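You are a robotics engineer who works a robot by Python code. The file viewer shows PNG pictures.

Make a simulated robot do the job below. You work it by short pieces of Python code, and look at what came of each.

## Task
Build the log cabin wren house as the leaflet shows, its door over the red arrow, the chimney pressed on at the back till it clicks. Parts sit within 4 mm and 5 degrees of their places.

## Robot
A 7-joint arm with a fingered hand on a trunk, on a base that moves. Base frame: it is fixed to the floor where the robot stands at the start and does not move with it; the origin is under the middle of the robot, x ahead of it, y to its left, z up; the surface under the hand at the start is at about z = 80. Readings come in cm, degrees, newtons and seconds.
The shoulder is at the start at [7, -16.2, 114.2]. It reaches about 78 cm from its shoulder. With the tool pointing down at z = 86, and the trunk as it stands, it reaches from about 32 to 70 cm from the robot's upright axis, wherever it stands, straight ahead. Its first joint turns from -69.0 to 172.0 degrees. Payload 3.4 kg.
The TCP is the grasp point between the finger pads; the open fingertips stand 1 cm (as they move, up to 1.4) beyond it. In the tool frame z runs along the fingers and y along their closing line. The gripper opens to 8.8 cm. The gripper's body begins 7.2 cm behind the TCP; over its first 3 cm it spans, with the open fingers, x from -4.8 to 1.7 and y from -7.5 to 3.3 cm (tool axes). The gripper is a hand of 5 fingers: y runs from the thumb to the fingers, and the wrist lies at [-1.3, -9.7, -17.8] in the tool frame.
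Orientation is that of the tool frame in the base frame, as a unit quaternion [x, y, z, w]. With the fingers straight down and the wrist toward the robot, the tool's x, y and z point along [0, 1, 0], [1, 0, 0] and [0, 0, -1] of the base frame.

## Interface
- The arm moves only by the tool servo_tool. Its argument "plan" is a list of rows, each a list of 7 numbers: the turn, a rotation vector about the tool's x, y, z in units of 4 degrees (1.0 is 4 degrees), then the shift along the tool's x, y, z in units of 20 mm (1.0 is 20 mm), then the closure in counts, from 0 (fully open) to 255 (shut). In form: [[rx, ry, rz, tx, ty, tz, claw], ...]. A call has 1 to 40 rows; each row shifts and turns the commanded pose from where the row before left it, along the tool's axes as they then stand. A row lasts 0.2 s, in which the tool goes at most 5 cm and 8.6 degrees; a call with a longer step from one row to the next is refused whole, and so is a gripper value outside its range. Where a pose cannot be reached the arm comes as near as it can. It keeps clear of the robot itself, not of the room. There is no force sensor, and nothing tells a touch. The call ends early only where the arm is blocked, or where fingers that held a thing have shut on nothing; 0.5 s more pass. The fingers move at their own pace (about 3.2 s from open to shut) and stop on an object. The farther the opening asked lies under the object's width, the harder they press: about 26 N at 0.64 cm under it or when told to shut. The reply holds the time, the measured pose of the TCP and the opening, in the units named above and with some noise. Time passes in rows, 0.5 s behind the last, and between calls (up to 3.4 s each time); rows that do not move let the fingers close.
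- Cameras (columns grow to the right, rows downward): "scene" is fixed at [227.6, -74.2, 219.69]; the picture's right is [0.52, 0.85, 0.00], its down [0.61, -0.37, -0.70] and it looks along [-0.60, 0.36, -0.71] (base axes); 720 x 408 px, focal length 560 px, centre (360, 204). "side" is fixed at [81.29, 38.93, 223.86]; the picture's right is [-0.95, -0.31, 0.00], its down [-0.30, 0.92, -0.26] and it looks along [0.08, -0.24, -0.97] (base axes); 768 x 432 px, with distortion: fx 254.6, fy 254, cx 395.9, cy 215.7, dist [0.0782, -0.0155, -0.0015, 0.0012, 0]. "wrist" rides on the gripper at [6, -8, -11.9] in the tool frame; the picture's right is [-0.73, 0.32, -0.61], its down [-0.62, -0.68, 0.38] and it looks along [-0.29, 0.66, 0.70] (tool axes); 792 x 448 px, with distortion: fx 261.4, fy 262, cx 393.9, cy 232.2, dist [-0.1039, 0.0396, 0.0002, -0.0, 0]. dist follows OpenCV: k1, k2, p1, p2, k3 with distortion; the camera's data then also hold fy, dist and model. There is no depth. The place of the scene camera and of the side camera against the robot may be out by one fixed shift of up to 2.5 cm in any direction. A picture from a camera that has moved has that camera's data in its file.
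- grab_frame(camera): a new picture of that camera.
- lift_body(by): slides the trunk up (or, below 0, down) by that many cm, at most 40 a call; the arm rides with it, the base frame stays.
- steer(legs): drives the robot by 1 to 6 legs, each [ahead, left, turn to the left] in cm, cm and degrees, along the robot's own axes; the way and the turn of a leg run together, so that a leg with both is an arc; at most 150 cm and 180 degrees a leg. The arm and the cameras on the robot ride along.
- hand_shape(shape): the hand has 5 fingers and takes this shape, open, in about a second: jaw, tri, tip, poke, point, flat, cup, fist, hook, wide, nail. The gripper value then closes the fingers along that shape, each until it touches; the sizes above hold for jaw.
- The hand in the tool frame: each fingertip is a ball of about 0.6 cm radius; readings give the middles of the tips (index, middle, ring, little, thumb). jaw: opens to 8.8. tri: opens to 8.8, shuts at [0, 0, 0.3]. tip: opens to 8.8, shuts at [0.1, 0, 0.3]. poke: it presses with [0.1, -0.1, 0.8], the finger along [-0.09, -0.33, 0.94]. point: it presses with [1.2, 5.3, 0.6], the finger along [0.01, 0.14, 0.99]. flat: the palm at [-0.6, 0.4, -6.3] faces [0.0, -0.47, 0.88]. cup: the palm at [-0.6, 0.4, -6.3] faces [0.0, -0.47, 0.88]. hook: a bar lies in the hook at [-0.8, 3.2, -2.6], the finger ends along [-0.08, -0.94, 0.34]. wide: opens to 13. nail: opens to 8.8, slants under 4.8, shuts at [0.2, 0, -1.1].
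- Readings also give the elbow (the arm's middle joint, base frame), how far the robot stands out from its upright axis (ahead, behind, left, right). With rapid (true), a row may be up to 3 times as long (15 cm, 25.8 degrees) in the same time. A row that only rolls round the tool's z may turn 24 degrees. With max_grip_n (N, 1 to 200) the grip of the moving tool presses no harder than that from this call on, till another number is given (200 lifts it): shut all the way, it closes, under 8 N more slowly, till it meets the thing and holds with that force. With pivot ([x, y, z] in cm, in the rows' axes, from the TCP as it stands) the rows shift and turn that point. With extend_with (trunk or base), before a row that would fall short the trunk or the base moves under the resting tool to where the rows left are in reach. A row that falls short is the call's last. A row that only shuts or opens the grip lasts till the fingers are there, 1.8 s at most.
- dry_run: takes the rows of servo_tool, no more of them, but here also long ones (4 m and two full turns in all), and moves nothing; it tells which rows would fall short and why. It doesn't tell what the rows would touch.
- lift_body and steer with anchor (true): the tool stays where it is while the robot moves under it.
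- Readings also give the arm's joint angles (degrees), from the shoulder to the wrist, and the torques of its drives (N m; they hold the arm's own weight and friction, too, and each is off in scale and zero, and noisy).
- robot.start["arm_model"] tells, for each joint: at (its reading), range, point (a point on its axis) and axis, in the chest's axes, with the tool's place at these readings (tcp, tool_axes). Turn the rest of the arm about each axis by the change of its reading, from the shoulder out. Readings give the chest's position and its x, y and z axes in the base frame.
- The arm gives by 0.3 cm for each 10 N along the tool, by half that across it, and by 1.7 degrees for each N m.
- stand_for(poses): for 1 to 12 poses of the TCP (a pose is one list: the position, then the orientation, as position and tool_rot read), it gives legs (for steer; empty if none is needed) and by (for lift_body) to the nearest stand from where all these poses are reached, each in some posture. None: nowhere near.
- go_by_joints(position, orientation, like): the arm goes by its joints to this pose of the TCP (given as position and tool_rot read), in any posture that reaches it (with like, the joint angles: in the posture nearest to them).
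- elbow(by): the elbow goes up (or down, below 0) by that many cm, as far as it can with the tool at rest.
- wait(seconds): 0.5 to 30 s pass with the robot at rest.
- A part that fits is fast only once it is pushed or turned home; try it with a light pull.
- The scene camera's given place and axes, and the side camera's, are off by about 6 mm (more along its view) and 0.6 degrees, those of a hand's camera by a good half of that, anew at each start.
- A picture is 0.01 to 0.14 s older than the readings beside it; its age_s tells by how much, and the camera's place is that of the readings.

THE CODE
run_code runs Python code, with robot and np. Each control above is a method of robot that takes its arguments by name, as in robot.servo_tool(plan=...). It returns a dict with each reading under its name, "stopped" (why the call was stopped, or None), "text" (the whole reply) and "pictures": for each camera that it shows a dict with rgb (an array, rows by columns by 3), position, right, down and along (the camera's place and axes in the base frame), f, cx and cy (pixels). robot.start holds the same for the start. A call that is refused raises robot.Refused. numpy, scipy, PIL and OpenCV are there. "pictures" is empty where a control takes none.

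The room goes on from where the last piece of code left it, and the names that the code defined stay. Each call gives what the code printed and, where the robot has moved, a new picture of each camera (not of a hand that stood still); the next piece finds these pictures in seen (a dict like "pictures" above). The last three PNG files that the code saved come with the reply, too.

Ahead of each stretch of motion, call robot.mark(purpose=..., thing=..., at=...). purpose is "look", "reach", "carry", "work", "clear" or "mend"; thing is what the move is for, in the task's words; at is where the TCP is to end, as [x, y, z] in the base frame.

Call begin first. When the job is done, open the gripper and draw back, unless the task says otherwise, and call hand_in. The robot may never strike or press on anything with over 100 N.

Request:
begin()

```text
The code runs in /workdir/runs/start0.
time: 0.0
position: [52.15, -15.98, 96.49]
tool_rot: [0.707, 0.707, 0.001, 0.002]
gripper_width: 8.78
shape: jaw
fingertips: [[0.52, 4.91, 0.19], [-0.81, 5.0, 0.29], [-2.36, 5.05, 0.03], [-3.61, 4.77, -1.58], [0.01, -5.02, 0.15]]
joint angles: [77.7, 49.6, -75.5, 110.4, -126.9, 79.1, -119.6]
joint torques: [10.89, 0.75, 5.44, 0.63, -0.26, -0.24, 0.02]
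elbow: [28.76, -37.48, 110.06]
trunk travel left (down, up): [-62.8, 31.2]
robot x, y, heading: [-0.03, 0.01, 0.1]
stands out: [58.5, 26.5, 26.1, 44.9]
chest position: [-2.08, -0.22, 114.31]
chest axes: [[0.9998, 0.0, 0.0179], [0.0, 1.0, 0.0018], [-0.0179, -0.0018, 0.9998]]
at 0 s; pictures: scene, wrist, side
```

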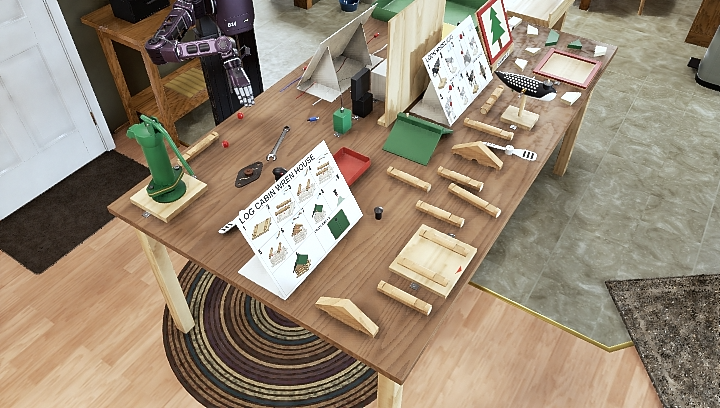

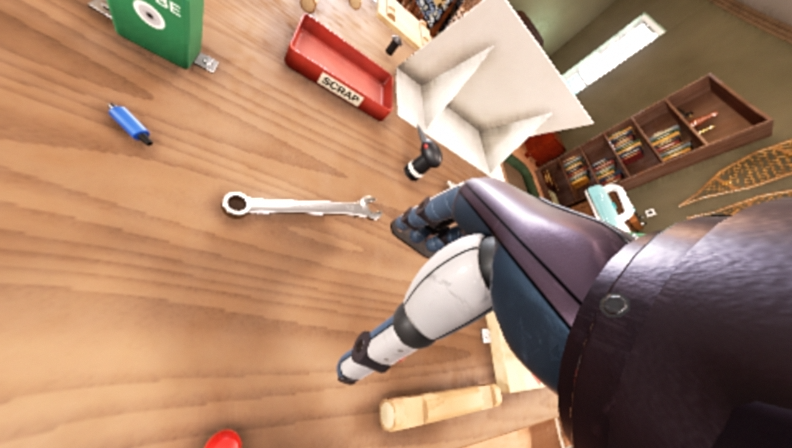

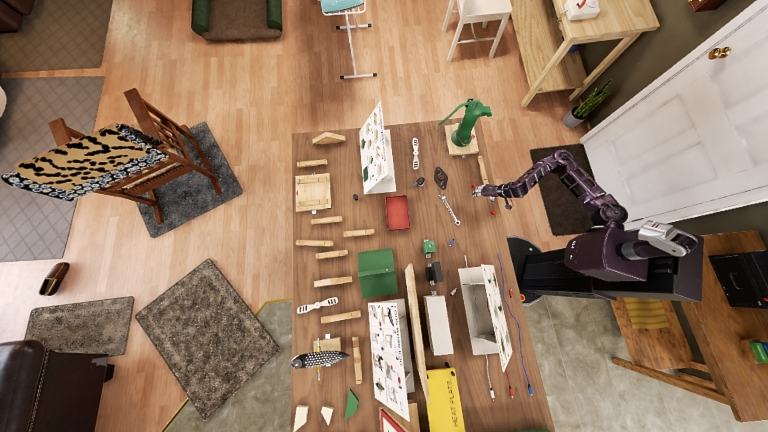

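```python
from PIL import Image
import cv2
print(robot.start.keys())
print(robot.start['text'])
print(robot.start['arm_model'])
P=robot.start['pictures']
for k,v in P.items():
    print(k,{a:(b if a!='rgb' else b.shape) for a,b in v.items()})
def crop(pic,box,s,name):
    im=pic['rgb'] if isinstance(pic,dict) else pic
    x0,y0,x1,y1=box
    c=cv2.resize(im[y0:y1,x0:x1],None,fx=s,fy=s,interpolation=cv2.INTER_CUBIC)
    Image.fromarray(c).save(name)
crop(P['scene'],(220,130,380,310),6,'a.png')
crop(P['scene'],(300,80,560,350),4,'b.png')
crop(P['side'],(270,90,480,420),4,'c.png')
```

```text
dict_keys(['stopped', 'text', 'time', 'position', 'tool_rot', 'gripper_width', 'shape', 'fingertips', 'joint angles', 'joint torques', 'elbow', 'trunk travel left (down, up)', 'robot x, y, heading', 'stands out', 'chest position', 'chest axes', 'pictures', 'arm_model'])
time: 0.0
position: [52.15, -15.98, 96.49]
tool_rot: [0.707, 0.707, 0.001, 0.002]
gripper_width: 8.78
shape: jaw
fingertips: [[0.52, 4.91, 0.19], [-0.81, 5.0, 0.29], [-2.36, 5.05, 0.03], [-3.61, 4.77, -1.58], [0.01, -5.02, 0.15]]
joint angles: [77.7, 49.6, -75.5, 110.4, -126.9, 79.1, -119.6]
joint torques: [10.89, 0.75, 5.44, 0.63, -0.26, -0.24, 0.02]
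elbow: [28.76, -37.48, 110.06]
trunk travel left (down, up): [-62.8, 31.2]
robot x, y, heading: [-0.03, 0.01, 0.1]
stands out: [58.5, 26.5, 26.1, 44.9]
chest position: [-2.08, -0.22, 114.31]
chest axes: [[0.9998, 0.0, 0.0179], [0.0, 1.0, 0.0018], [-0.0179, -0.0018, 0.9998]]
{'at': [77.73, 49.55, -75.52, 110.38, -126.94, 79.08, -119.61], 'range': [[-66.0, 170.0], [-23.0, 147.0], [-147.0, 147.0], [2.0, 144.0], [-164.0, 164.0], [-81.0, 81.0], [-172.0, 172.0]], 'point': [[9.04, -9.31, -0.38], [9.04, -15.96, -0.37], [14.89, -23.02, -1.74], [30.75, -37.69, -4.72], [37.44, -31.97, -4.05], [46.43, -16.81, -1.92], [49.59, -16.83, -6.42]], 'axis': [[0.0, -1.0, 0.0018], [-0.2299, -0.0017, -0.9732], [0.6314, -0.7612, -0.1478], [0.0374, -0.1605, 0.9863], [0.5062, 0.854, 0.1198], [-0.7111, 0.4919, -0.5024], [0.575, -0.0043, -0.8181]], 'slides': [False, False, False, False, False, False, False], 'tcp': [55.52, -15.64, -20.02], 'tool_axes': [[0.0004, 1.0, -0.005], [0.9994, -0.0006, -0.0332], [-0.0332, -0.005, -0.9994]]}
scene {'position': array([227.6 , -74.2 , 219.69]), 'right': array([0.52  , 0.8541, 0.    ]), 'down': array([ 0.6089, -0.3707, -0.7013]), 'along': array([-0.599 ,  0.3647, -0.7129]), 'f': 560.5, 'cx': 360.0, 'cy': 204.0, 'age_s': 0.08, 'rgb': (408, 720, 3)}
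wrist {'position': array([ 44.12,  -9.92, 108.27]), 'right': array([ 0.3207, -0.7258,  0.6086]), 'down': array([-0.6806, -0.6234, -0.3848]), 'along': array([ 0.6587, -0.2908, -0.694 ]), 'f': 261.4, 'cx': 393.9, 'cy': 232.2, 'fy': 262.0, 'dist': array([-0.1039,  0.0396,  0.0002, -0.    ,  0.    ]), 'model': 'radial', 'age_s': 0.045, 'rgb': (448, 792, 3)}
side {'position': array([ 81.29,  38.93, 223.86]), 'right': array([-0.9495, -0.3137,  0.    ]), 'down': array([-0.3032,  0.9177, -0.2568]), 'along': array([ 0.0806, -0.2439, -0.9665]), 'f': 254.6, 'cx': 395.9, 'cy': 215.7, 'fy': 254.0, 'dist': array([ 0.0782, -0.0155, -0.0015,  0.0012,  0.    ]), 'model': 'radial', 'age_s': 0.064, 'rgb': (432, 768, 3)}
at 0 s; pictures: a.png, b.png, c.png
```

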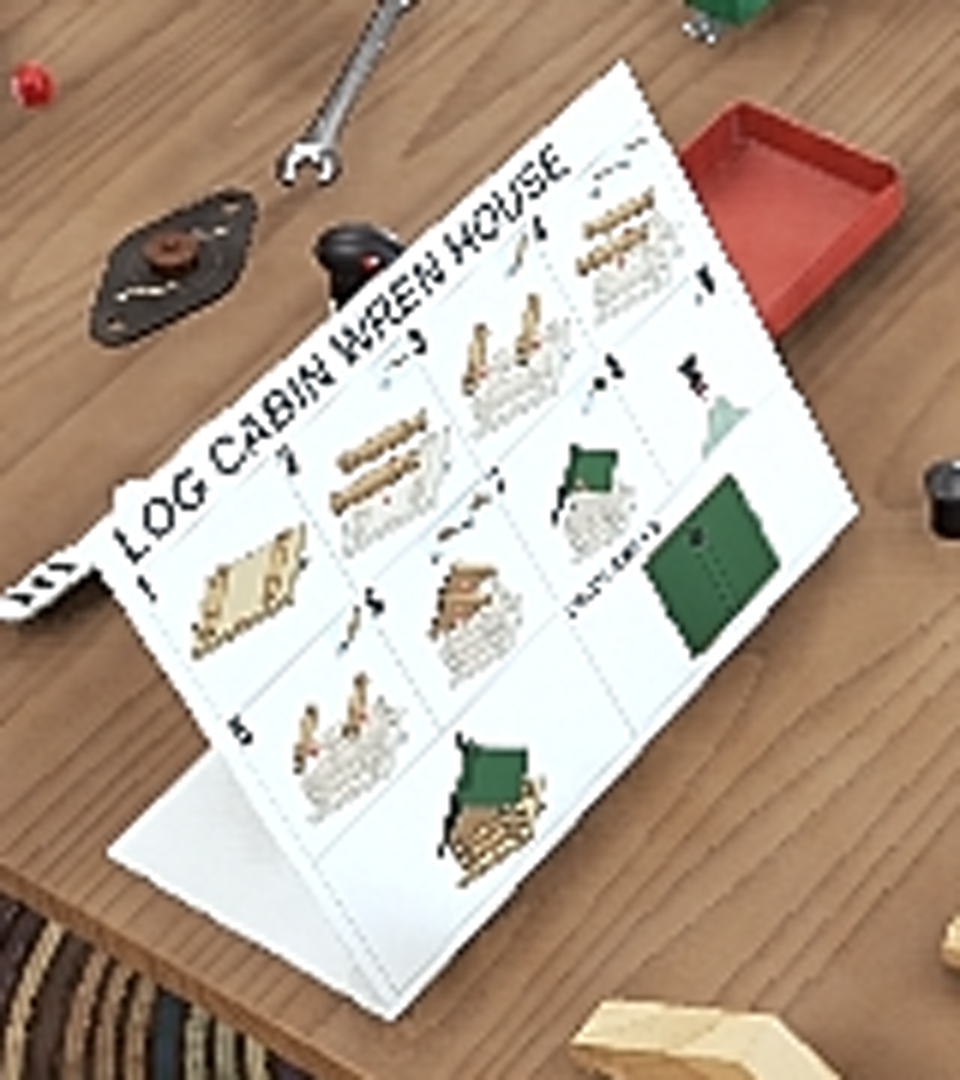

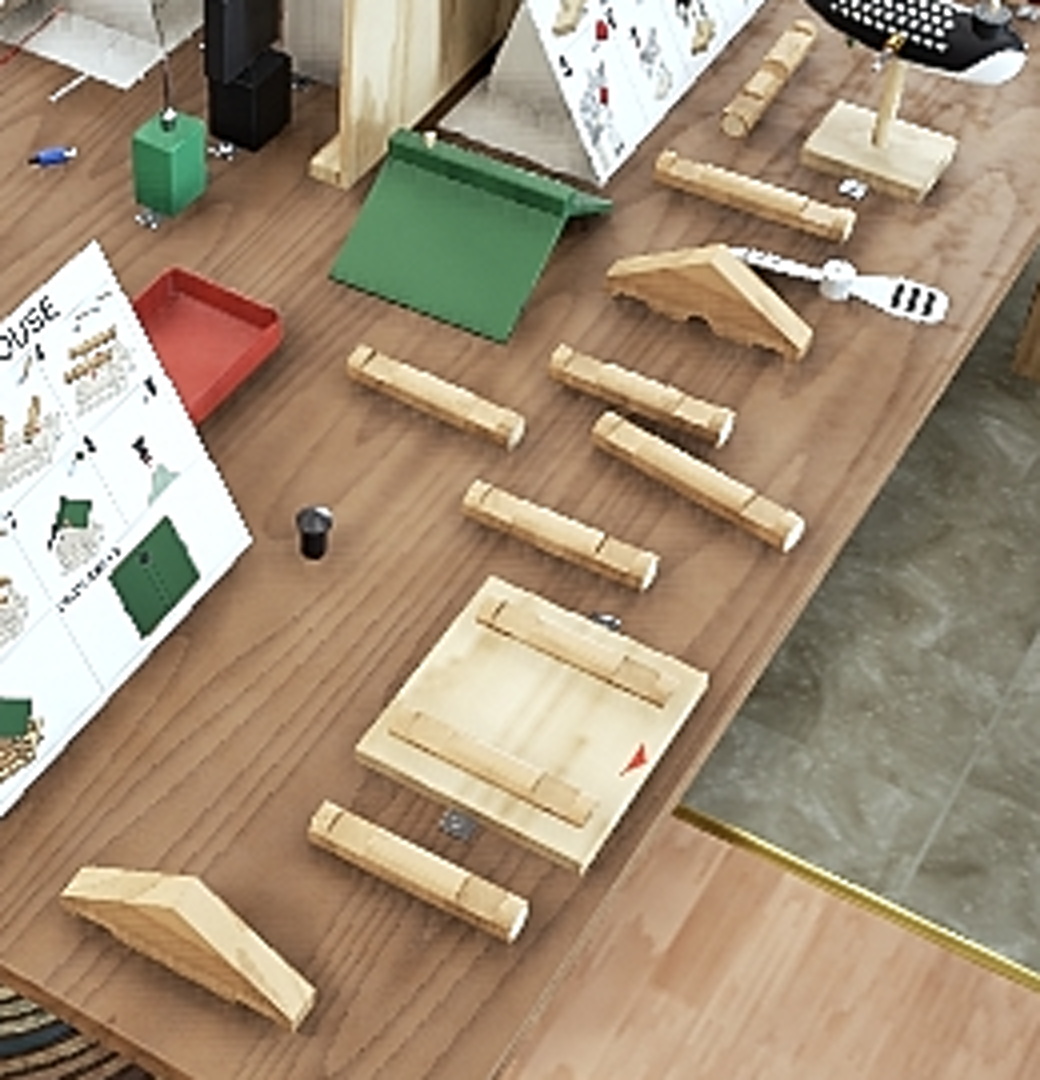

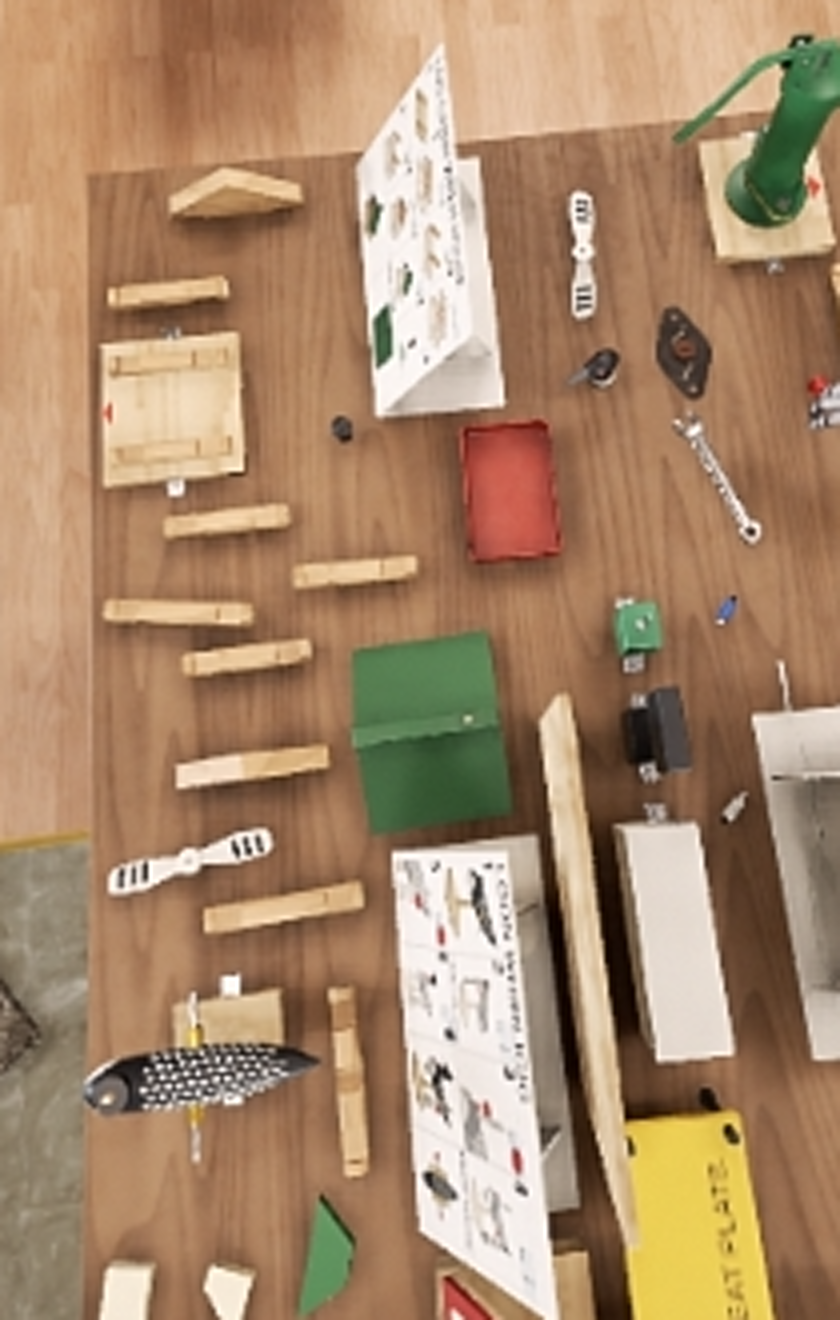

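```python
from scipy.spatial.transform import Rotation as Rot
def KD(p):
    K=np.array([[p['f'],0,p['cx']],[0,p.get('fy',p['f']),p['cy']],[0,0,1.]])
    D=np.array(p.get('dist',np.zeros(5)),float)
    return K,D
def camR(p):
    R=np.array([p['right'],p['down'],p['along']],float)
    u,s,vt=np.linalg.svd(R); return u@vt
def proj(p,X):
    X=np.atleast_2d(np.array(X,float)); K,D=KD(p)
    c=(X-p['position'])@camR(p).T
    x=c[:,0]/c[:,2]; y=c[:,1]/c[:,2]; r2=x*x+y*y
    k=1+D[0]*r2+D[1]*r2**2+D[4]*r2**3
    xd=x*k+2*D[2]*x*y+D[3]*(r2+2*x*x); yd=y*k+D[2]*(r2+2*y*y)+2*D[3]*x*y
    return np.stack([K[0,0]*xd+K[0,2],K[1,1]*yd+K[1,2]],1)
def ray(p,uv):
    K,D=KD(p)
    n=cv2.undistortPointsIter(np.array(uv,float).reshape(-1,1,2),K,D,None,None,(3,100,1e-9)).reshape(-1,2)
    d=np.c_[n,np.ones(len(n))]@camR(p)
    return d/np.linalg.norm(d,axis=1,keepdims=True)
def back(p,uv,z):
    d=ray(p,uv); t=(z-p['position'][2])/d[:,2]
    return p['position']+d*t[:,None]
def ortho(p,x0,x1,y0,y1,z,s,grid=10,im=None):
    # picture: right = +y, down = +x  (as seen from the far side)
    ys=np.arange(y0,y1,1/s); xs=np.arange(x0,x1,1/s)
    Y,X=np.meshgrid(ys,xs)
    W=np.c_[X.ravel(),Y.ravel(),np.full(X.size,z)]
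    uv=proj(p,W); 
    c=(W-p['position'])@camR(p).T
    uv[(c[:,2]<=0)|(np.hypot(c[:,0],c[:,1])>2.0*c[:,2])]=-100
    uv=uv.reshape(*X.shape,2).astype(np.float32)
    o=cv2.remap(p['rgb'] if im is None else im,uv[...,0],uv[...,1],cv2.INTER_CUBIC)
    if grid:
        o2=o.copy()
        for x in np.arange(np.ceil(x0/grid)*grid,x1,grid):
            r=int(round((x-x0)*s)); cv2.line(o2,(0,r),(o.shape[1],r),(0,0,255),1)
        for y in np.arange(np.ceil(y0/grid)*grid,y1,grid):
            r=int(round((y-y0)*s)); cv2.line(o2,(r,0),(r,o.shape[0]),(0,0,255),1)
        o=cv2.addWeighted(o,0.75,o2,0.25,0)
        for x in np.arange(np.ceil(x0/grid)*grid,x1,grid):
            r=int(round((x-x0)*s)); cv2.putText(o,'x%g'%x,(2,r-2),0,0.4,(0,0,255),1)
        for y in np.arange(np.ceil(y0/grid)*grid,y1,grid):
            r=int(round((y-y0)*s)); cv2.putText(o,'%g'%y,(r+2,12),0,0.4,(0,0,255),1)
    return o
def save(im,n): Image.fromarray(im).save(n)
def avg(cam,n=8):
    ps=[robot.grab_frame(camera=cam)['pictures'][cam] for i in range(n)]
    p=dict(ps[0]); p['rgb']=np.mean([q['rgb'] for q in ps],0).round().astype(np.uint8)
    for k in ('position','right','down','along'): p[k]=np.mean([q[k] for q in ps],0)
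    return p
S0=avg('scene'); T0=avg('side'); W0=avg('wrist',4)
save(ortho(T0,-100,330,-260,160,0,2.5,grid=20),'a.png')
save(ortho(S0,-100,330,-260,160,0,2.5,grid=20),'b.png')
save(np.vstack([ortho(T0,30,170,-70,130,80,5),ortho(S0,30,170,-70,130,80,5)]),'c.png')
```

```text
at 0 s; pictures: a.png, b.png, c.png
```

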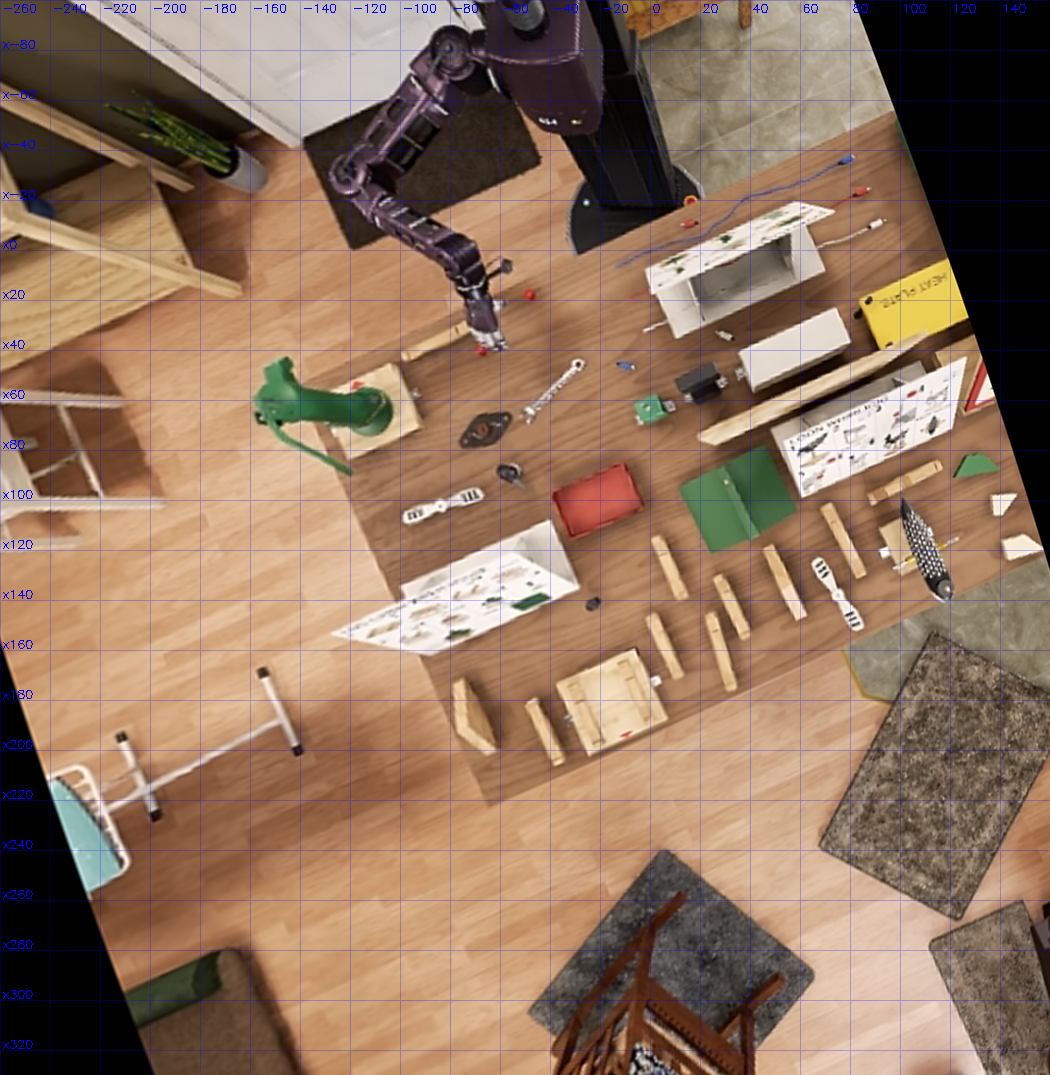

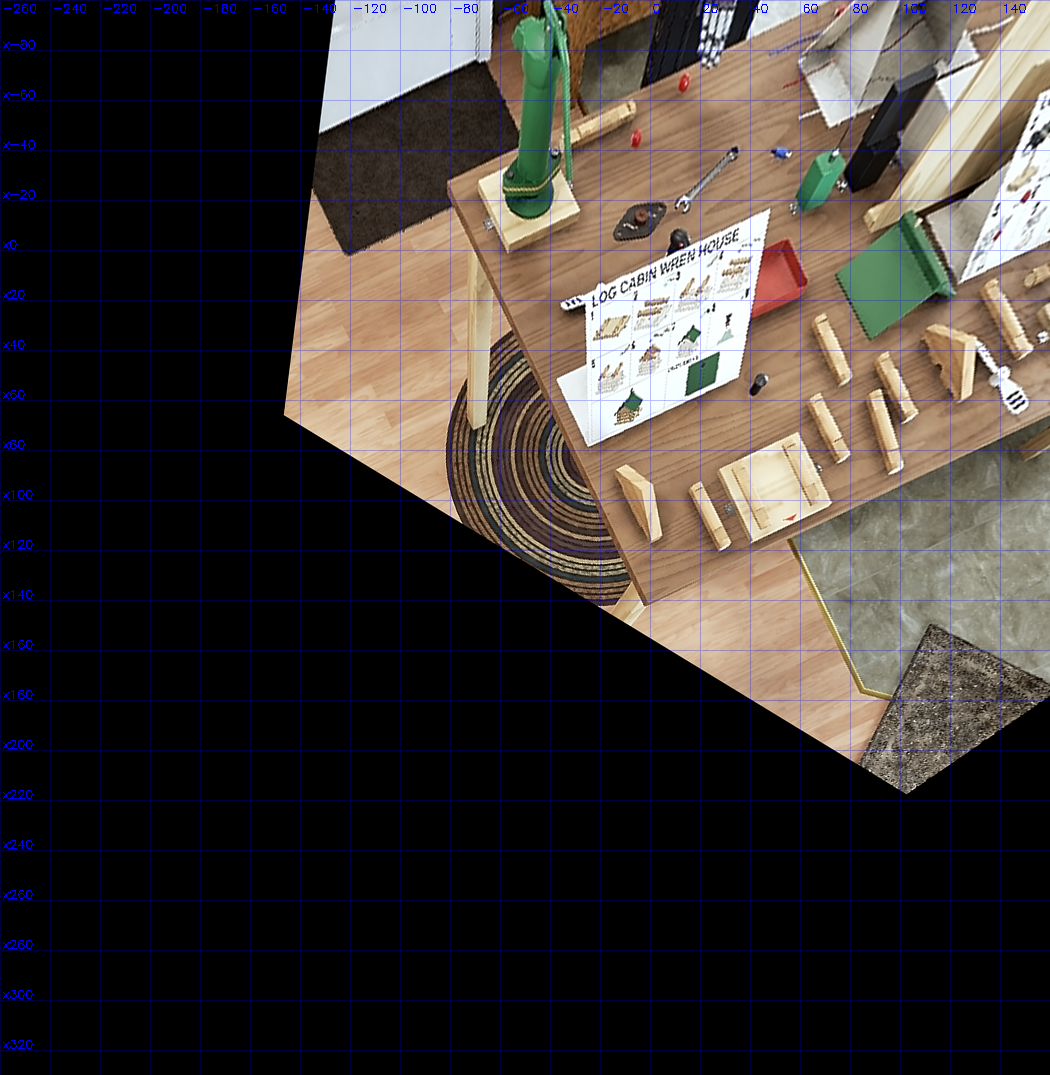

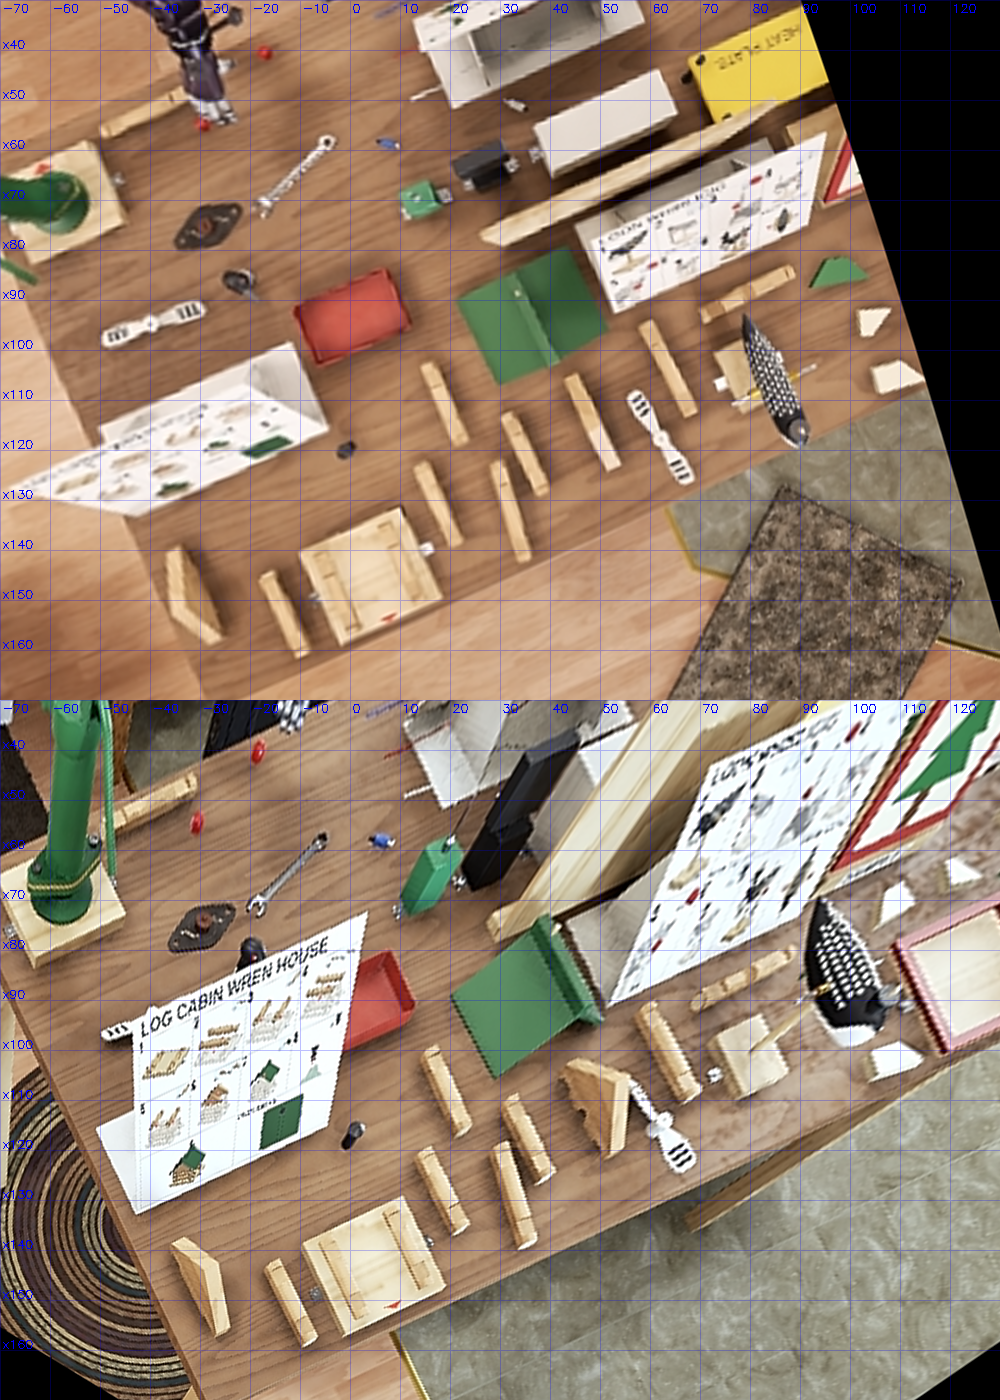

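```python
def rect(im,quad,w,h):
    H=cv2.getPerspectiveTransform(np.float32(quad),np.float32([[0,0],[w,0],[w,h],[0,h]]))
    return cv2.warpPerspective(im,H,(w,h),flags=cv2.INTER_LANCZOS4)
q=np.array([[85,535],[622,60],[858,512],[390,1020]])/6+[220,130]-0.42
save(rect(S0['rgb'],q,1260,900),'a.png')
crop(W0,(360,350,540,448),6,'b.png')
a=cv2.resize(S0['rgb'][120:170,175:235],None,fx=10,fy=10,interpolation=cv2.INTER_CUBIC)
b=cv2.resize(S0['rgb'][75:125,465:525],None,fx=10,fy=10,interpolation=cv2.INTER_CUBIC)
c=cv2.resize(T0['rgb'][145:195,455:515],None,fx=10,fy=10,interpolation=cv2.INTER_CUBIC)
d=cv2.resize(T0['rgb'][335:385,325:385],None,fx=10,fy=10,interpolation=cv2.INTER_CUBIC)
save(np.vstack([np.hstack([a,b]),np.hstack([c,d])]),'c.png')
```

```text
at 0 s; pictures: a.png, b.png, c.png
```

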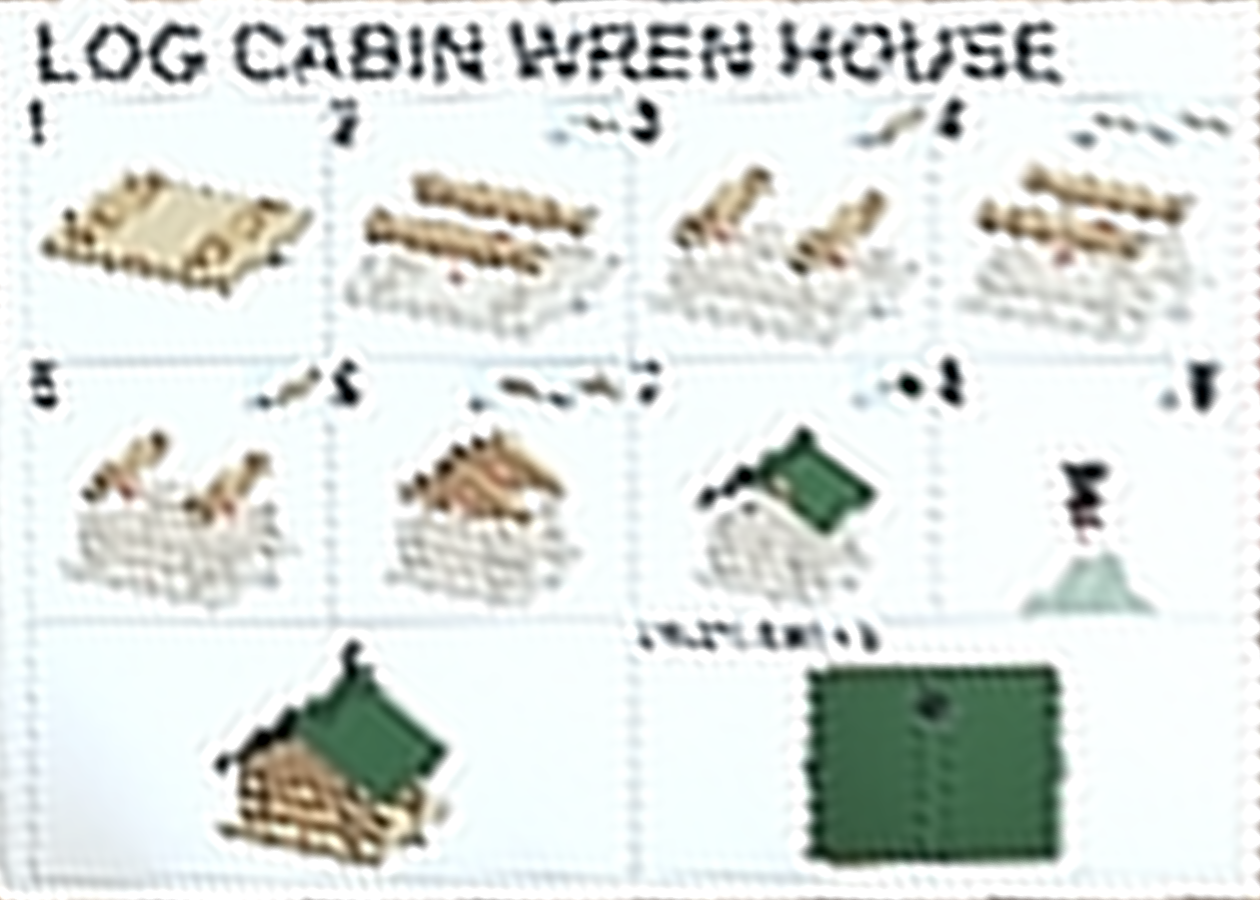

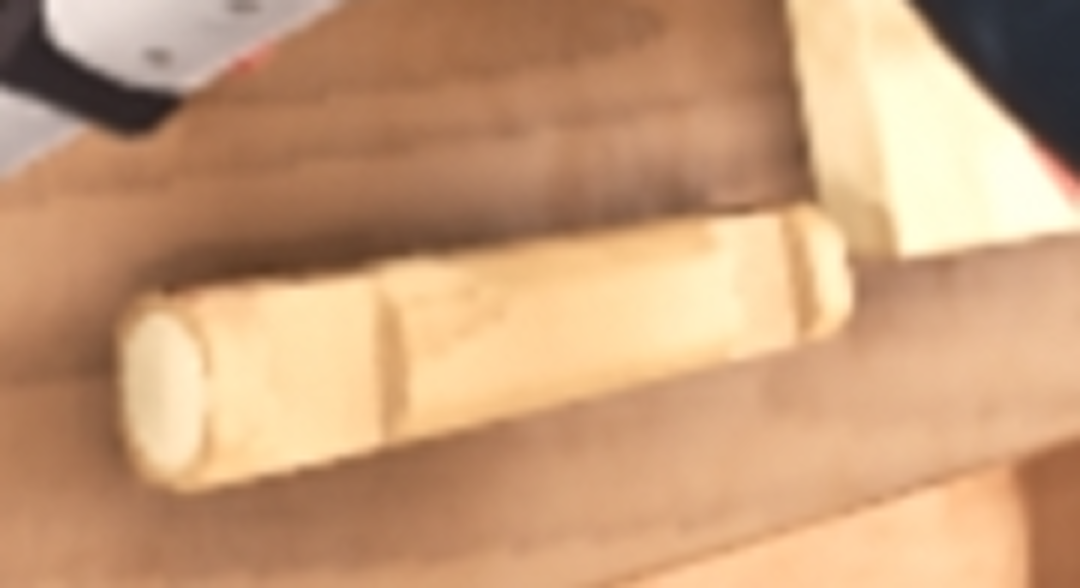

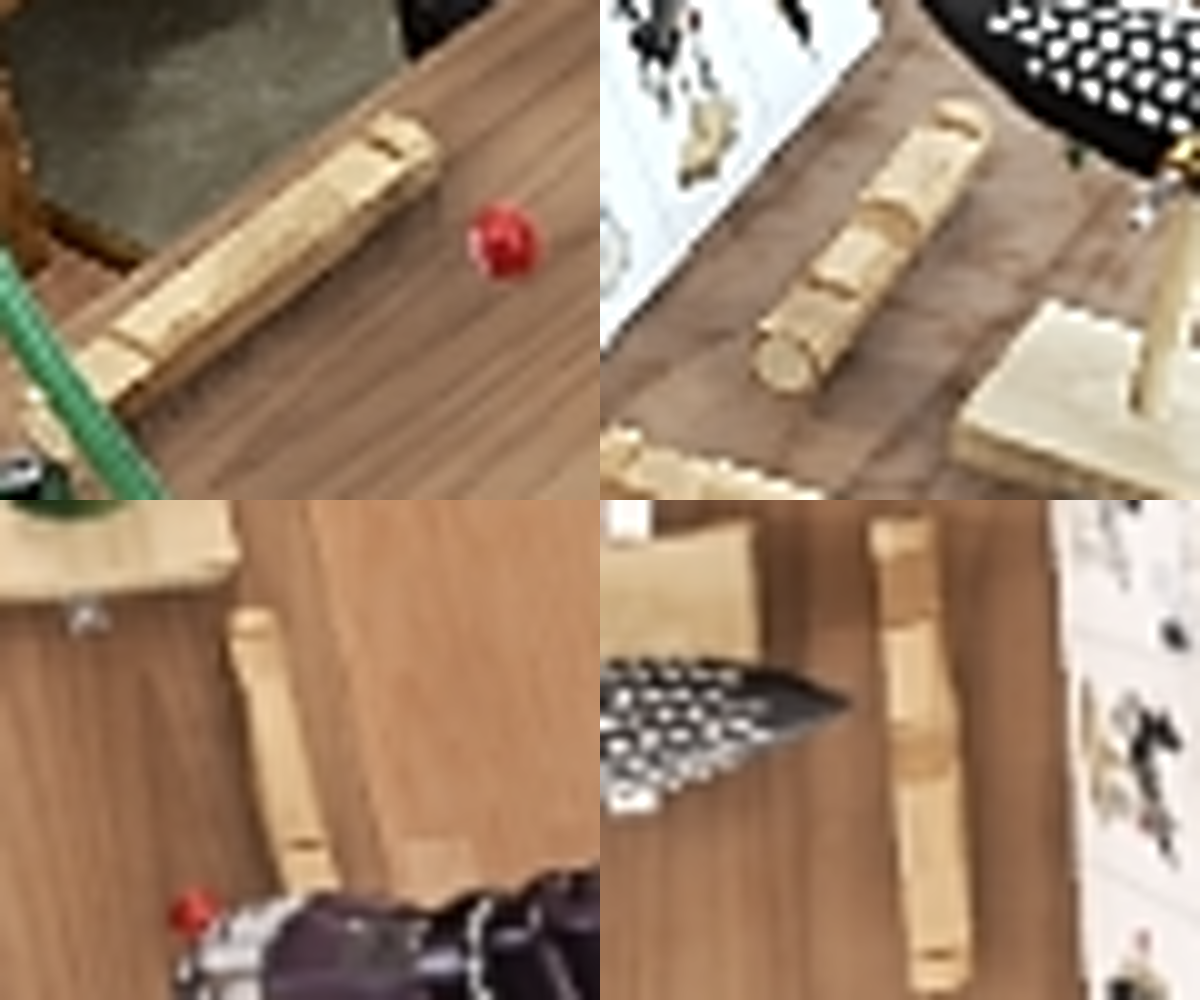

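```python
from scipy.optimize import least_squares
def tri(obs):
    A=np.zeros((3,3)); b=np.zeros(3)
    for p,uv in obs:
        d=ray(p,uv)[0]; M=np.eye(3)-np.outer(d,d); A+=M; b+=M@p['position']
    X=np.linalg.solve(A,b)
    return X,[np.round(proj(p,X)[0]-uv,1) for p,uv in obs]
print('table corners side',back(T0,[[292.3,133.5],[480,118],[291,430],[554,430]],80).round(1))
print('table corners scene',back(S0,[[402,377],[108,208],[618,47]],80).round(1))
TH=np.radians(23.4)
U=np.array([np.cos(TH),np.sin(TH),0]); V=np.array([-np.sin(TH),np.cos(TH),0]); Z=np.array([0,0,1.])
RT=np.array([U,V,Z]).T   # table axes -> base
def t2b(p): return np.array(p,float)@RT.T
def b2t(p): return np.array(p,float)@RT
def orthoT(p,x0,x1,y0,y1,z,s,grid=10,im=None):
    q=dict(p)
    for k in ('position','right','down','along'): q[k]=b2t(p[k])
    return ortho(q,x0,x1,y0,y1,z,s,grid,im)
save(orthoT(T0,-130,300,-260,130,0,2.5,grid=20),'a.png')
save(np.vstack([orthoT(T0,15,155,-100,100,80,5),orthoT(S0,15,155,-100,100,80,5)]),'b.png')
save(np.hstack([orthoT(p,20,100,-80,0,80,6) for p in (W0,T0,S0)]),'c.png')
```

```text
table corners side [[171.7 -27.6  80. ]
 [ 62.7 -75.4  80. ]
 [107.1 114.8  80. ]
 [ -6.7  76.3  80. ]]
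table corners scene [[171.7 -27.   80. ]
 [ 66.4 -78.5  80. ]
 [ 84.2 158.9  80. ]]
at 0 s; pictures: a.png, b.png, c.png
```

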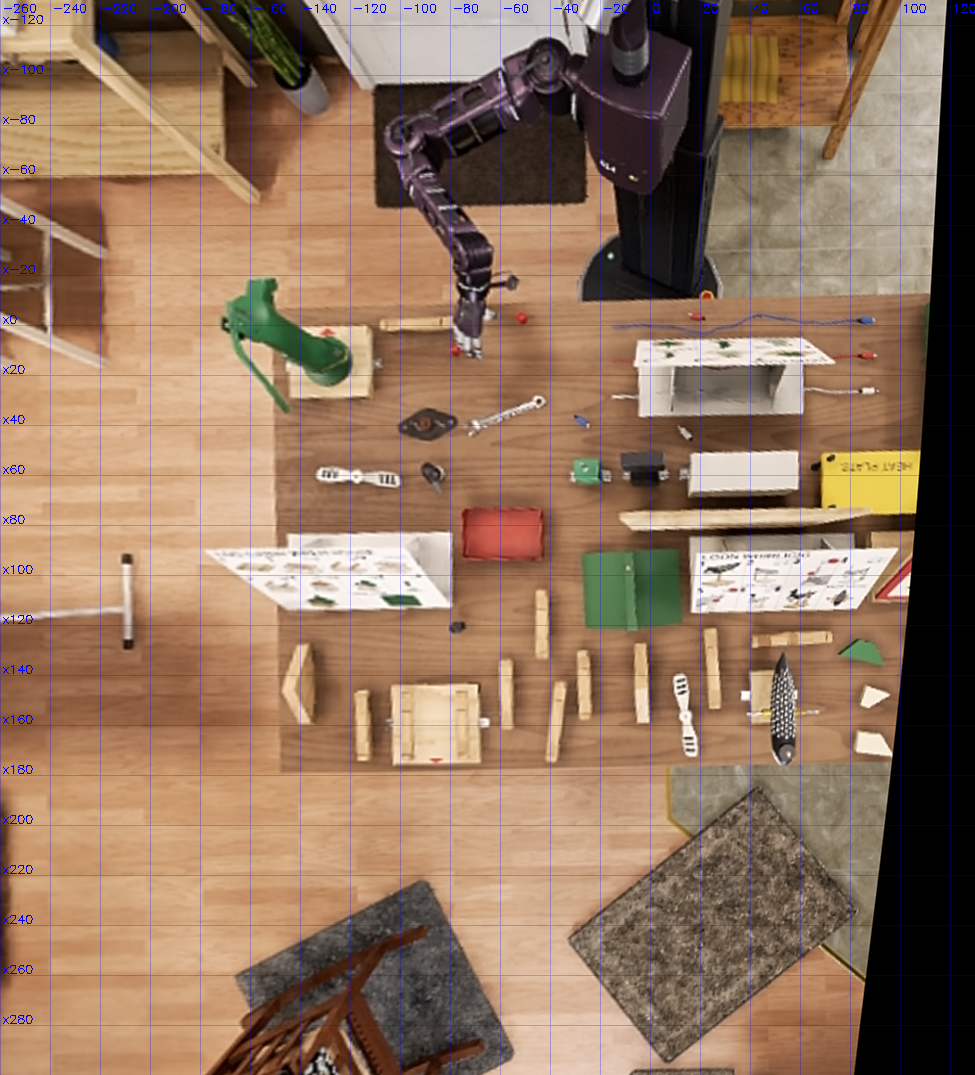

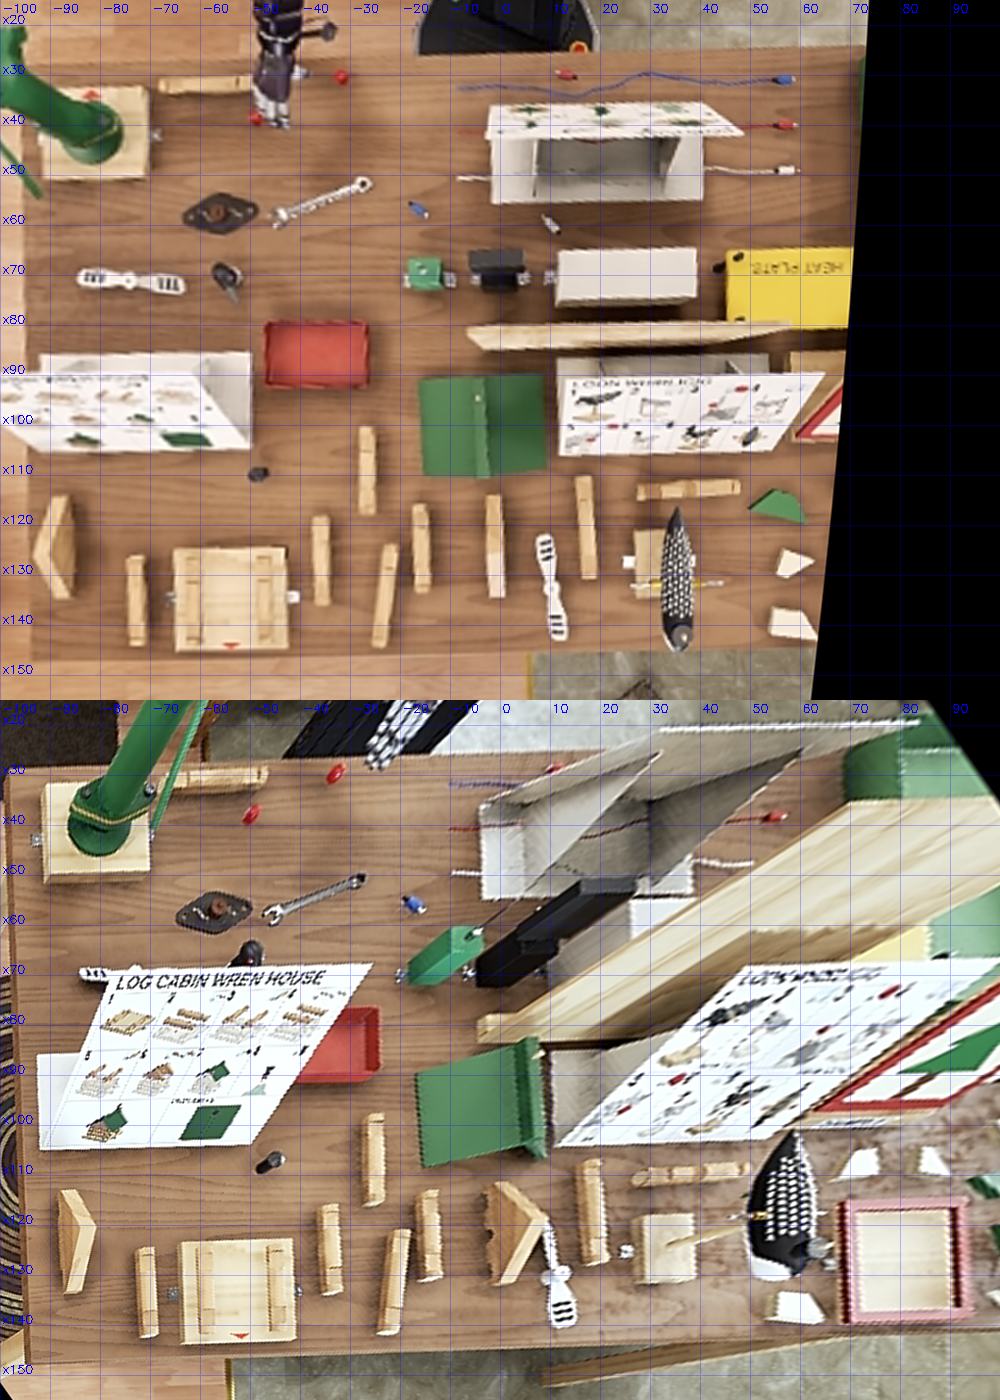

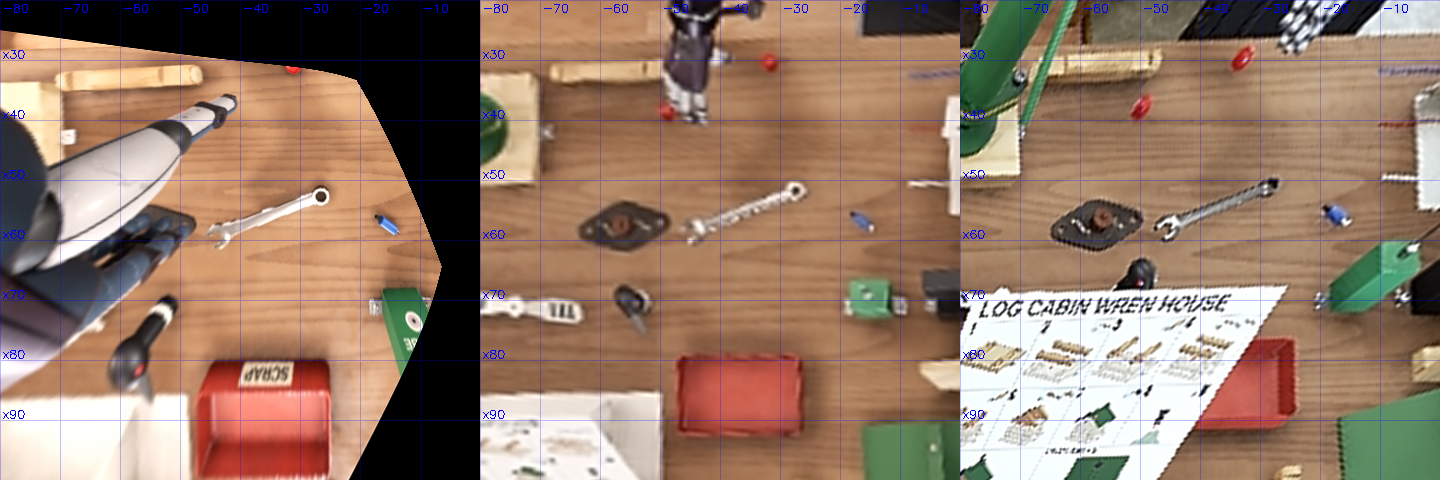

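```python
AM=robot.start['arm_model']
Q0=np.array(AM['at']); QR=np.array(AM['range']); AP=np.array(AM['point']); AA=np.array(AM['axis']); AA/=np.linalg.norm(AA,axis=1,keepdims=True)
TCP0=np.array(AM['tcp']); TA0=np.array(AM['tool_axes']).T
def rodr(a,t):
    K=np.array([[0,-a[2],a[1]],[a[2],0,-a[0]],[-a[1],a[0],0]]); return np.eye(3)+np.sin(t)*K+(1-np.cos(t))*K@K
def fk(q):
    R=np.eye(3); t=np.zeros(3); pts=[]
    for i in range(7):
        pts.append(R@AP[i]+t)
        Ri=rodr(AA[i],np.radians(q[i]-Q0[i])); t=R@(AP[i]-Ri@AP[i])+t; R=R@Ri
    return R@TCP0+t,R@TA0,np.array(pts)
def Rz(d): return Rot.from_euler('z',d,degrees=True).as_matrix()
RDOWN=np.array([[0,1,0],[1,0,0],[0,0,-1.]]).T
def Rdown(yaw): return Rz(yaw)@RDOWN     # yaw = heading of tool y in base
def chest(x,y,h,lift=0):
    R=Rz(h)@Rot.from_euler('y',-1.0,degrees=True).as_matrix()
    return np.array([x,y,0])+Rz(h)@np.array([-2.05-0.0179*lift,-0.22,114.31+lift]),R
def ik(p,R,ch,q0=None,w=0.002):
    cp,cR=ch; pl=cR.T@(p-cp); Rl=cR.T@R
    q0=Q0 if q0 is None else q0
    mid=QR.mean(1); hw=(QR[:,1]-QR[:,0])/2
    def f(q):
        a,b,_=fk(q)
        return np.r_[a-pl,Rot.from_matrix(Rl.T@b).as_rotvec()*40,0.3*((q-mid)/hw)**5,w*0.2*(q-q0)]
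    s=least_squares(f,np.clip(q0,QR[:,0]+.1,QR[:,1]-.1),bounds=(QR[:,0],QR[:,1]),max_nfev=80)
    return s.x,np.linalg.norm(s.fun[:6]),np.min(np.minimum(s.x-QR[:,0],QR[:,1]-s.x))
def pose(r): return np.array(r['position'],float),Rot.from_quat(r['tool_rot']).as_matrix()
rs=[robot.grab_frame(camera='wrist') for i in range(6)]
print(rs[0]['text'])
for r in rs: print(r.get('position'),r.get('tool_rot'),r['pictures']['wrist']['position'],r['pictures']['wrist']['along'])
print(robot.dry_run(plan=[[0,0,-5,5,0,0,0]])['text'])
for lift in (0,10,15,20,25):
    print(lift,ik(t2b([32.8,-56,81.5]),Rdown(26),chest(0,0,0,lift)))
print(tri([(S0,[141,116]),(T0,[470,99.5])]),tri([(S0,[128,133]),(T0,[490,114])]))
```

```text
taken
None None [ 44.12  -9.92 108.27] [ 0.6587 -0.2908 -0.694 ]
None None [ 44.12  -9.92 108.27] [ 0.6587 -0.2908 -0.694 ]
None None [ 44.12  -9.92 108.27] [ 0.6587 -0.2908 -0.694 ]
None None [ 44.12  -9.92 108.27] [ 0.6587 -0.2908 -0.694 ]
None None [ 44.12  -9.92 108.27] [ 0.6587 -0.2908 -0.694 ]
None None [ 44.12  -9.92 108.27] [ 0.6587 -0.2908 -0.694 ]
every row is in reach
fingertips at the last pose, as now bent (base frame): [[56.7, -3.8, 96.1], [57.3, -5.0, 96.0], [57.8, -6.4, 96.3], [58.0, -7.6, 97.9], [47.6, -7.6, 96.2]]
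0 (array([ 106.11552703,   63.75988623, -147.        ,   91.08860571,
        -93.84709404,    9.90938904, -172.        ]), np.float64(5.272345095390194), np.float64(2.842170943040401e-14))
10 (array([  82.09797159,   49.79445403, -146.04958179,   58.06572623,
       -155.22870508,  -21.21331241, -103.17991344]), np.float64(0.010344314180089003), np.float64(0.9504182106693406))
15 (array([  68.29186821,   43.83362415, -139.36618853,   42.26638276,
       -151.96107456,  -26.86531284, -105.2142162 ]), np.float64(0.006864120678811325), np.float64(7.633811474984441))
20 (array([  51.50681327,   32.10876599, -135.06148155,   12.0412479 ,
       -151.45512741,  -39.06107151,  -99.63691754]), np.float64(0.8185585971595903), np.float64(10.041247901783224))
25 (array([  46.94116278,   30.40524096, -129.53320457,   11.6312289 ,
       -151.02258648,  -35.16795627, -104.50387276]), np.float64(3.8184328238911522), np.float64(9.631228895995894))
(array([ 73.64878147, -57.86006792, 114.9557939 ]), [array([4.6, 2.5]), array([ 2.5, -2.6])]) (array([ 60.60724445, -62.75483817, 102.00239472]), [array([2.4, 1.3]), array([ 1.3, -1.3])])
at 0 s; pictures: scene, wrist, side
```

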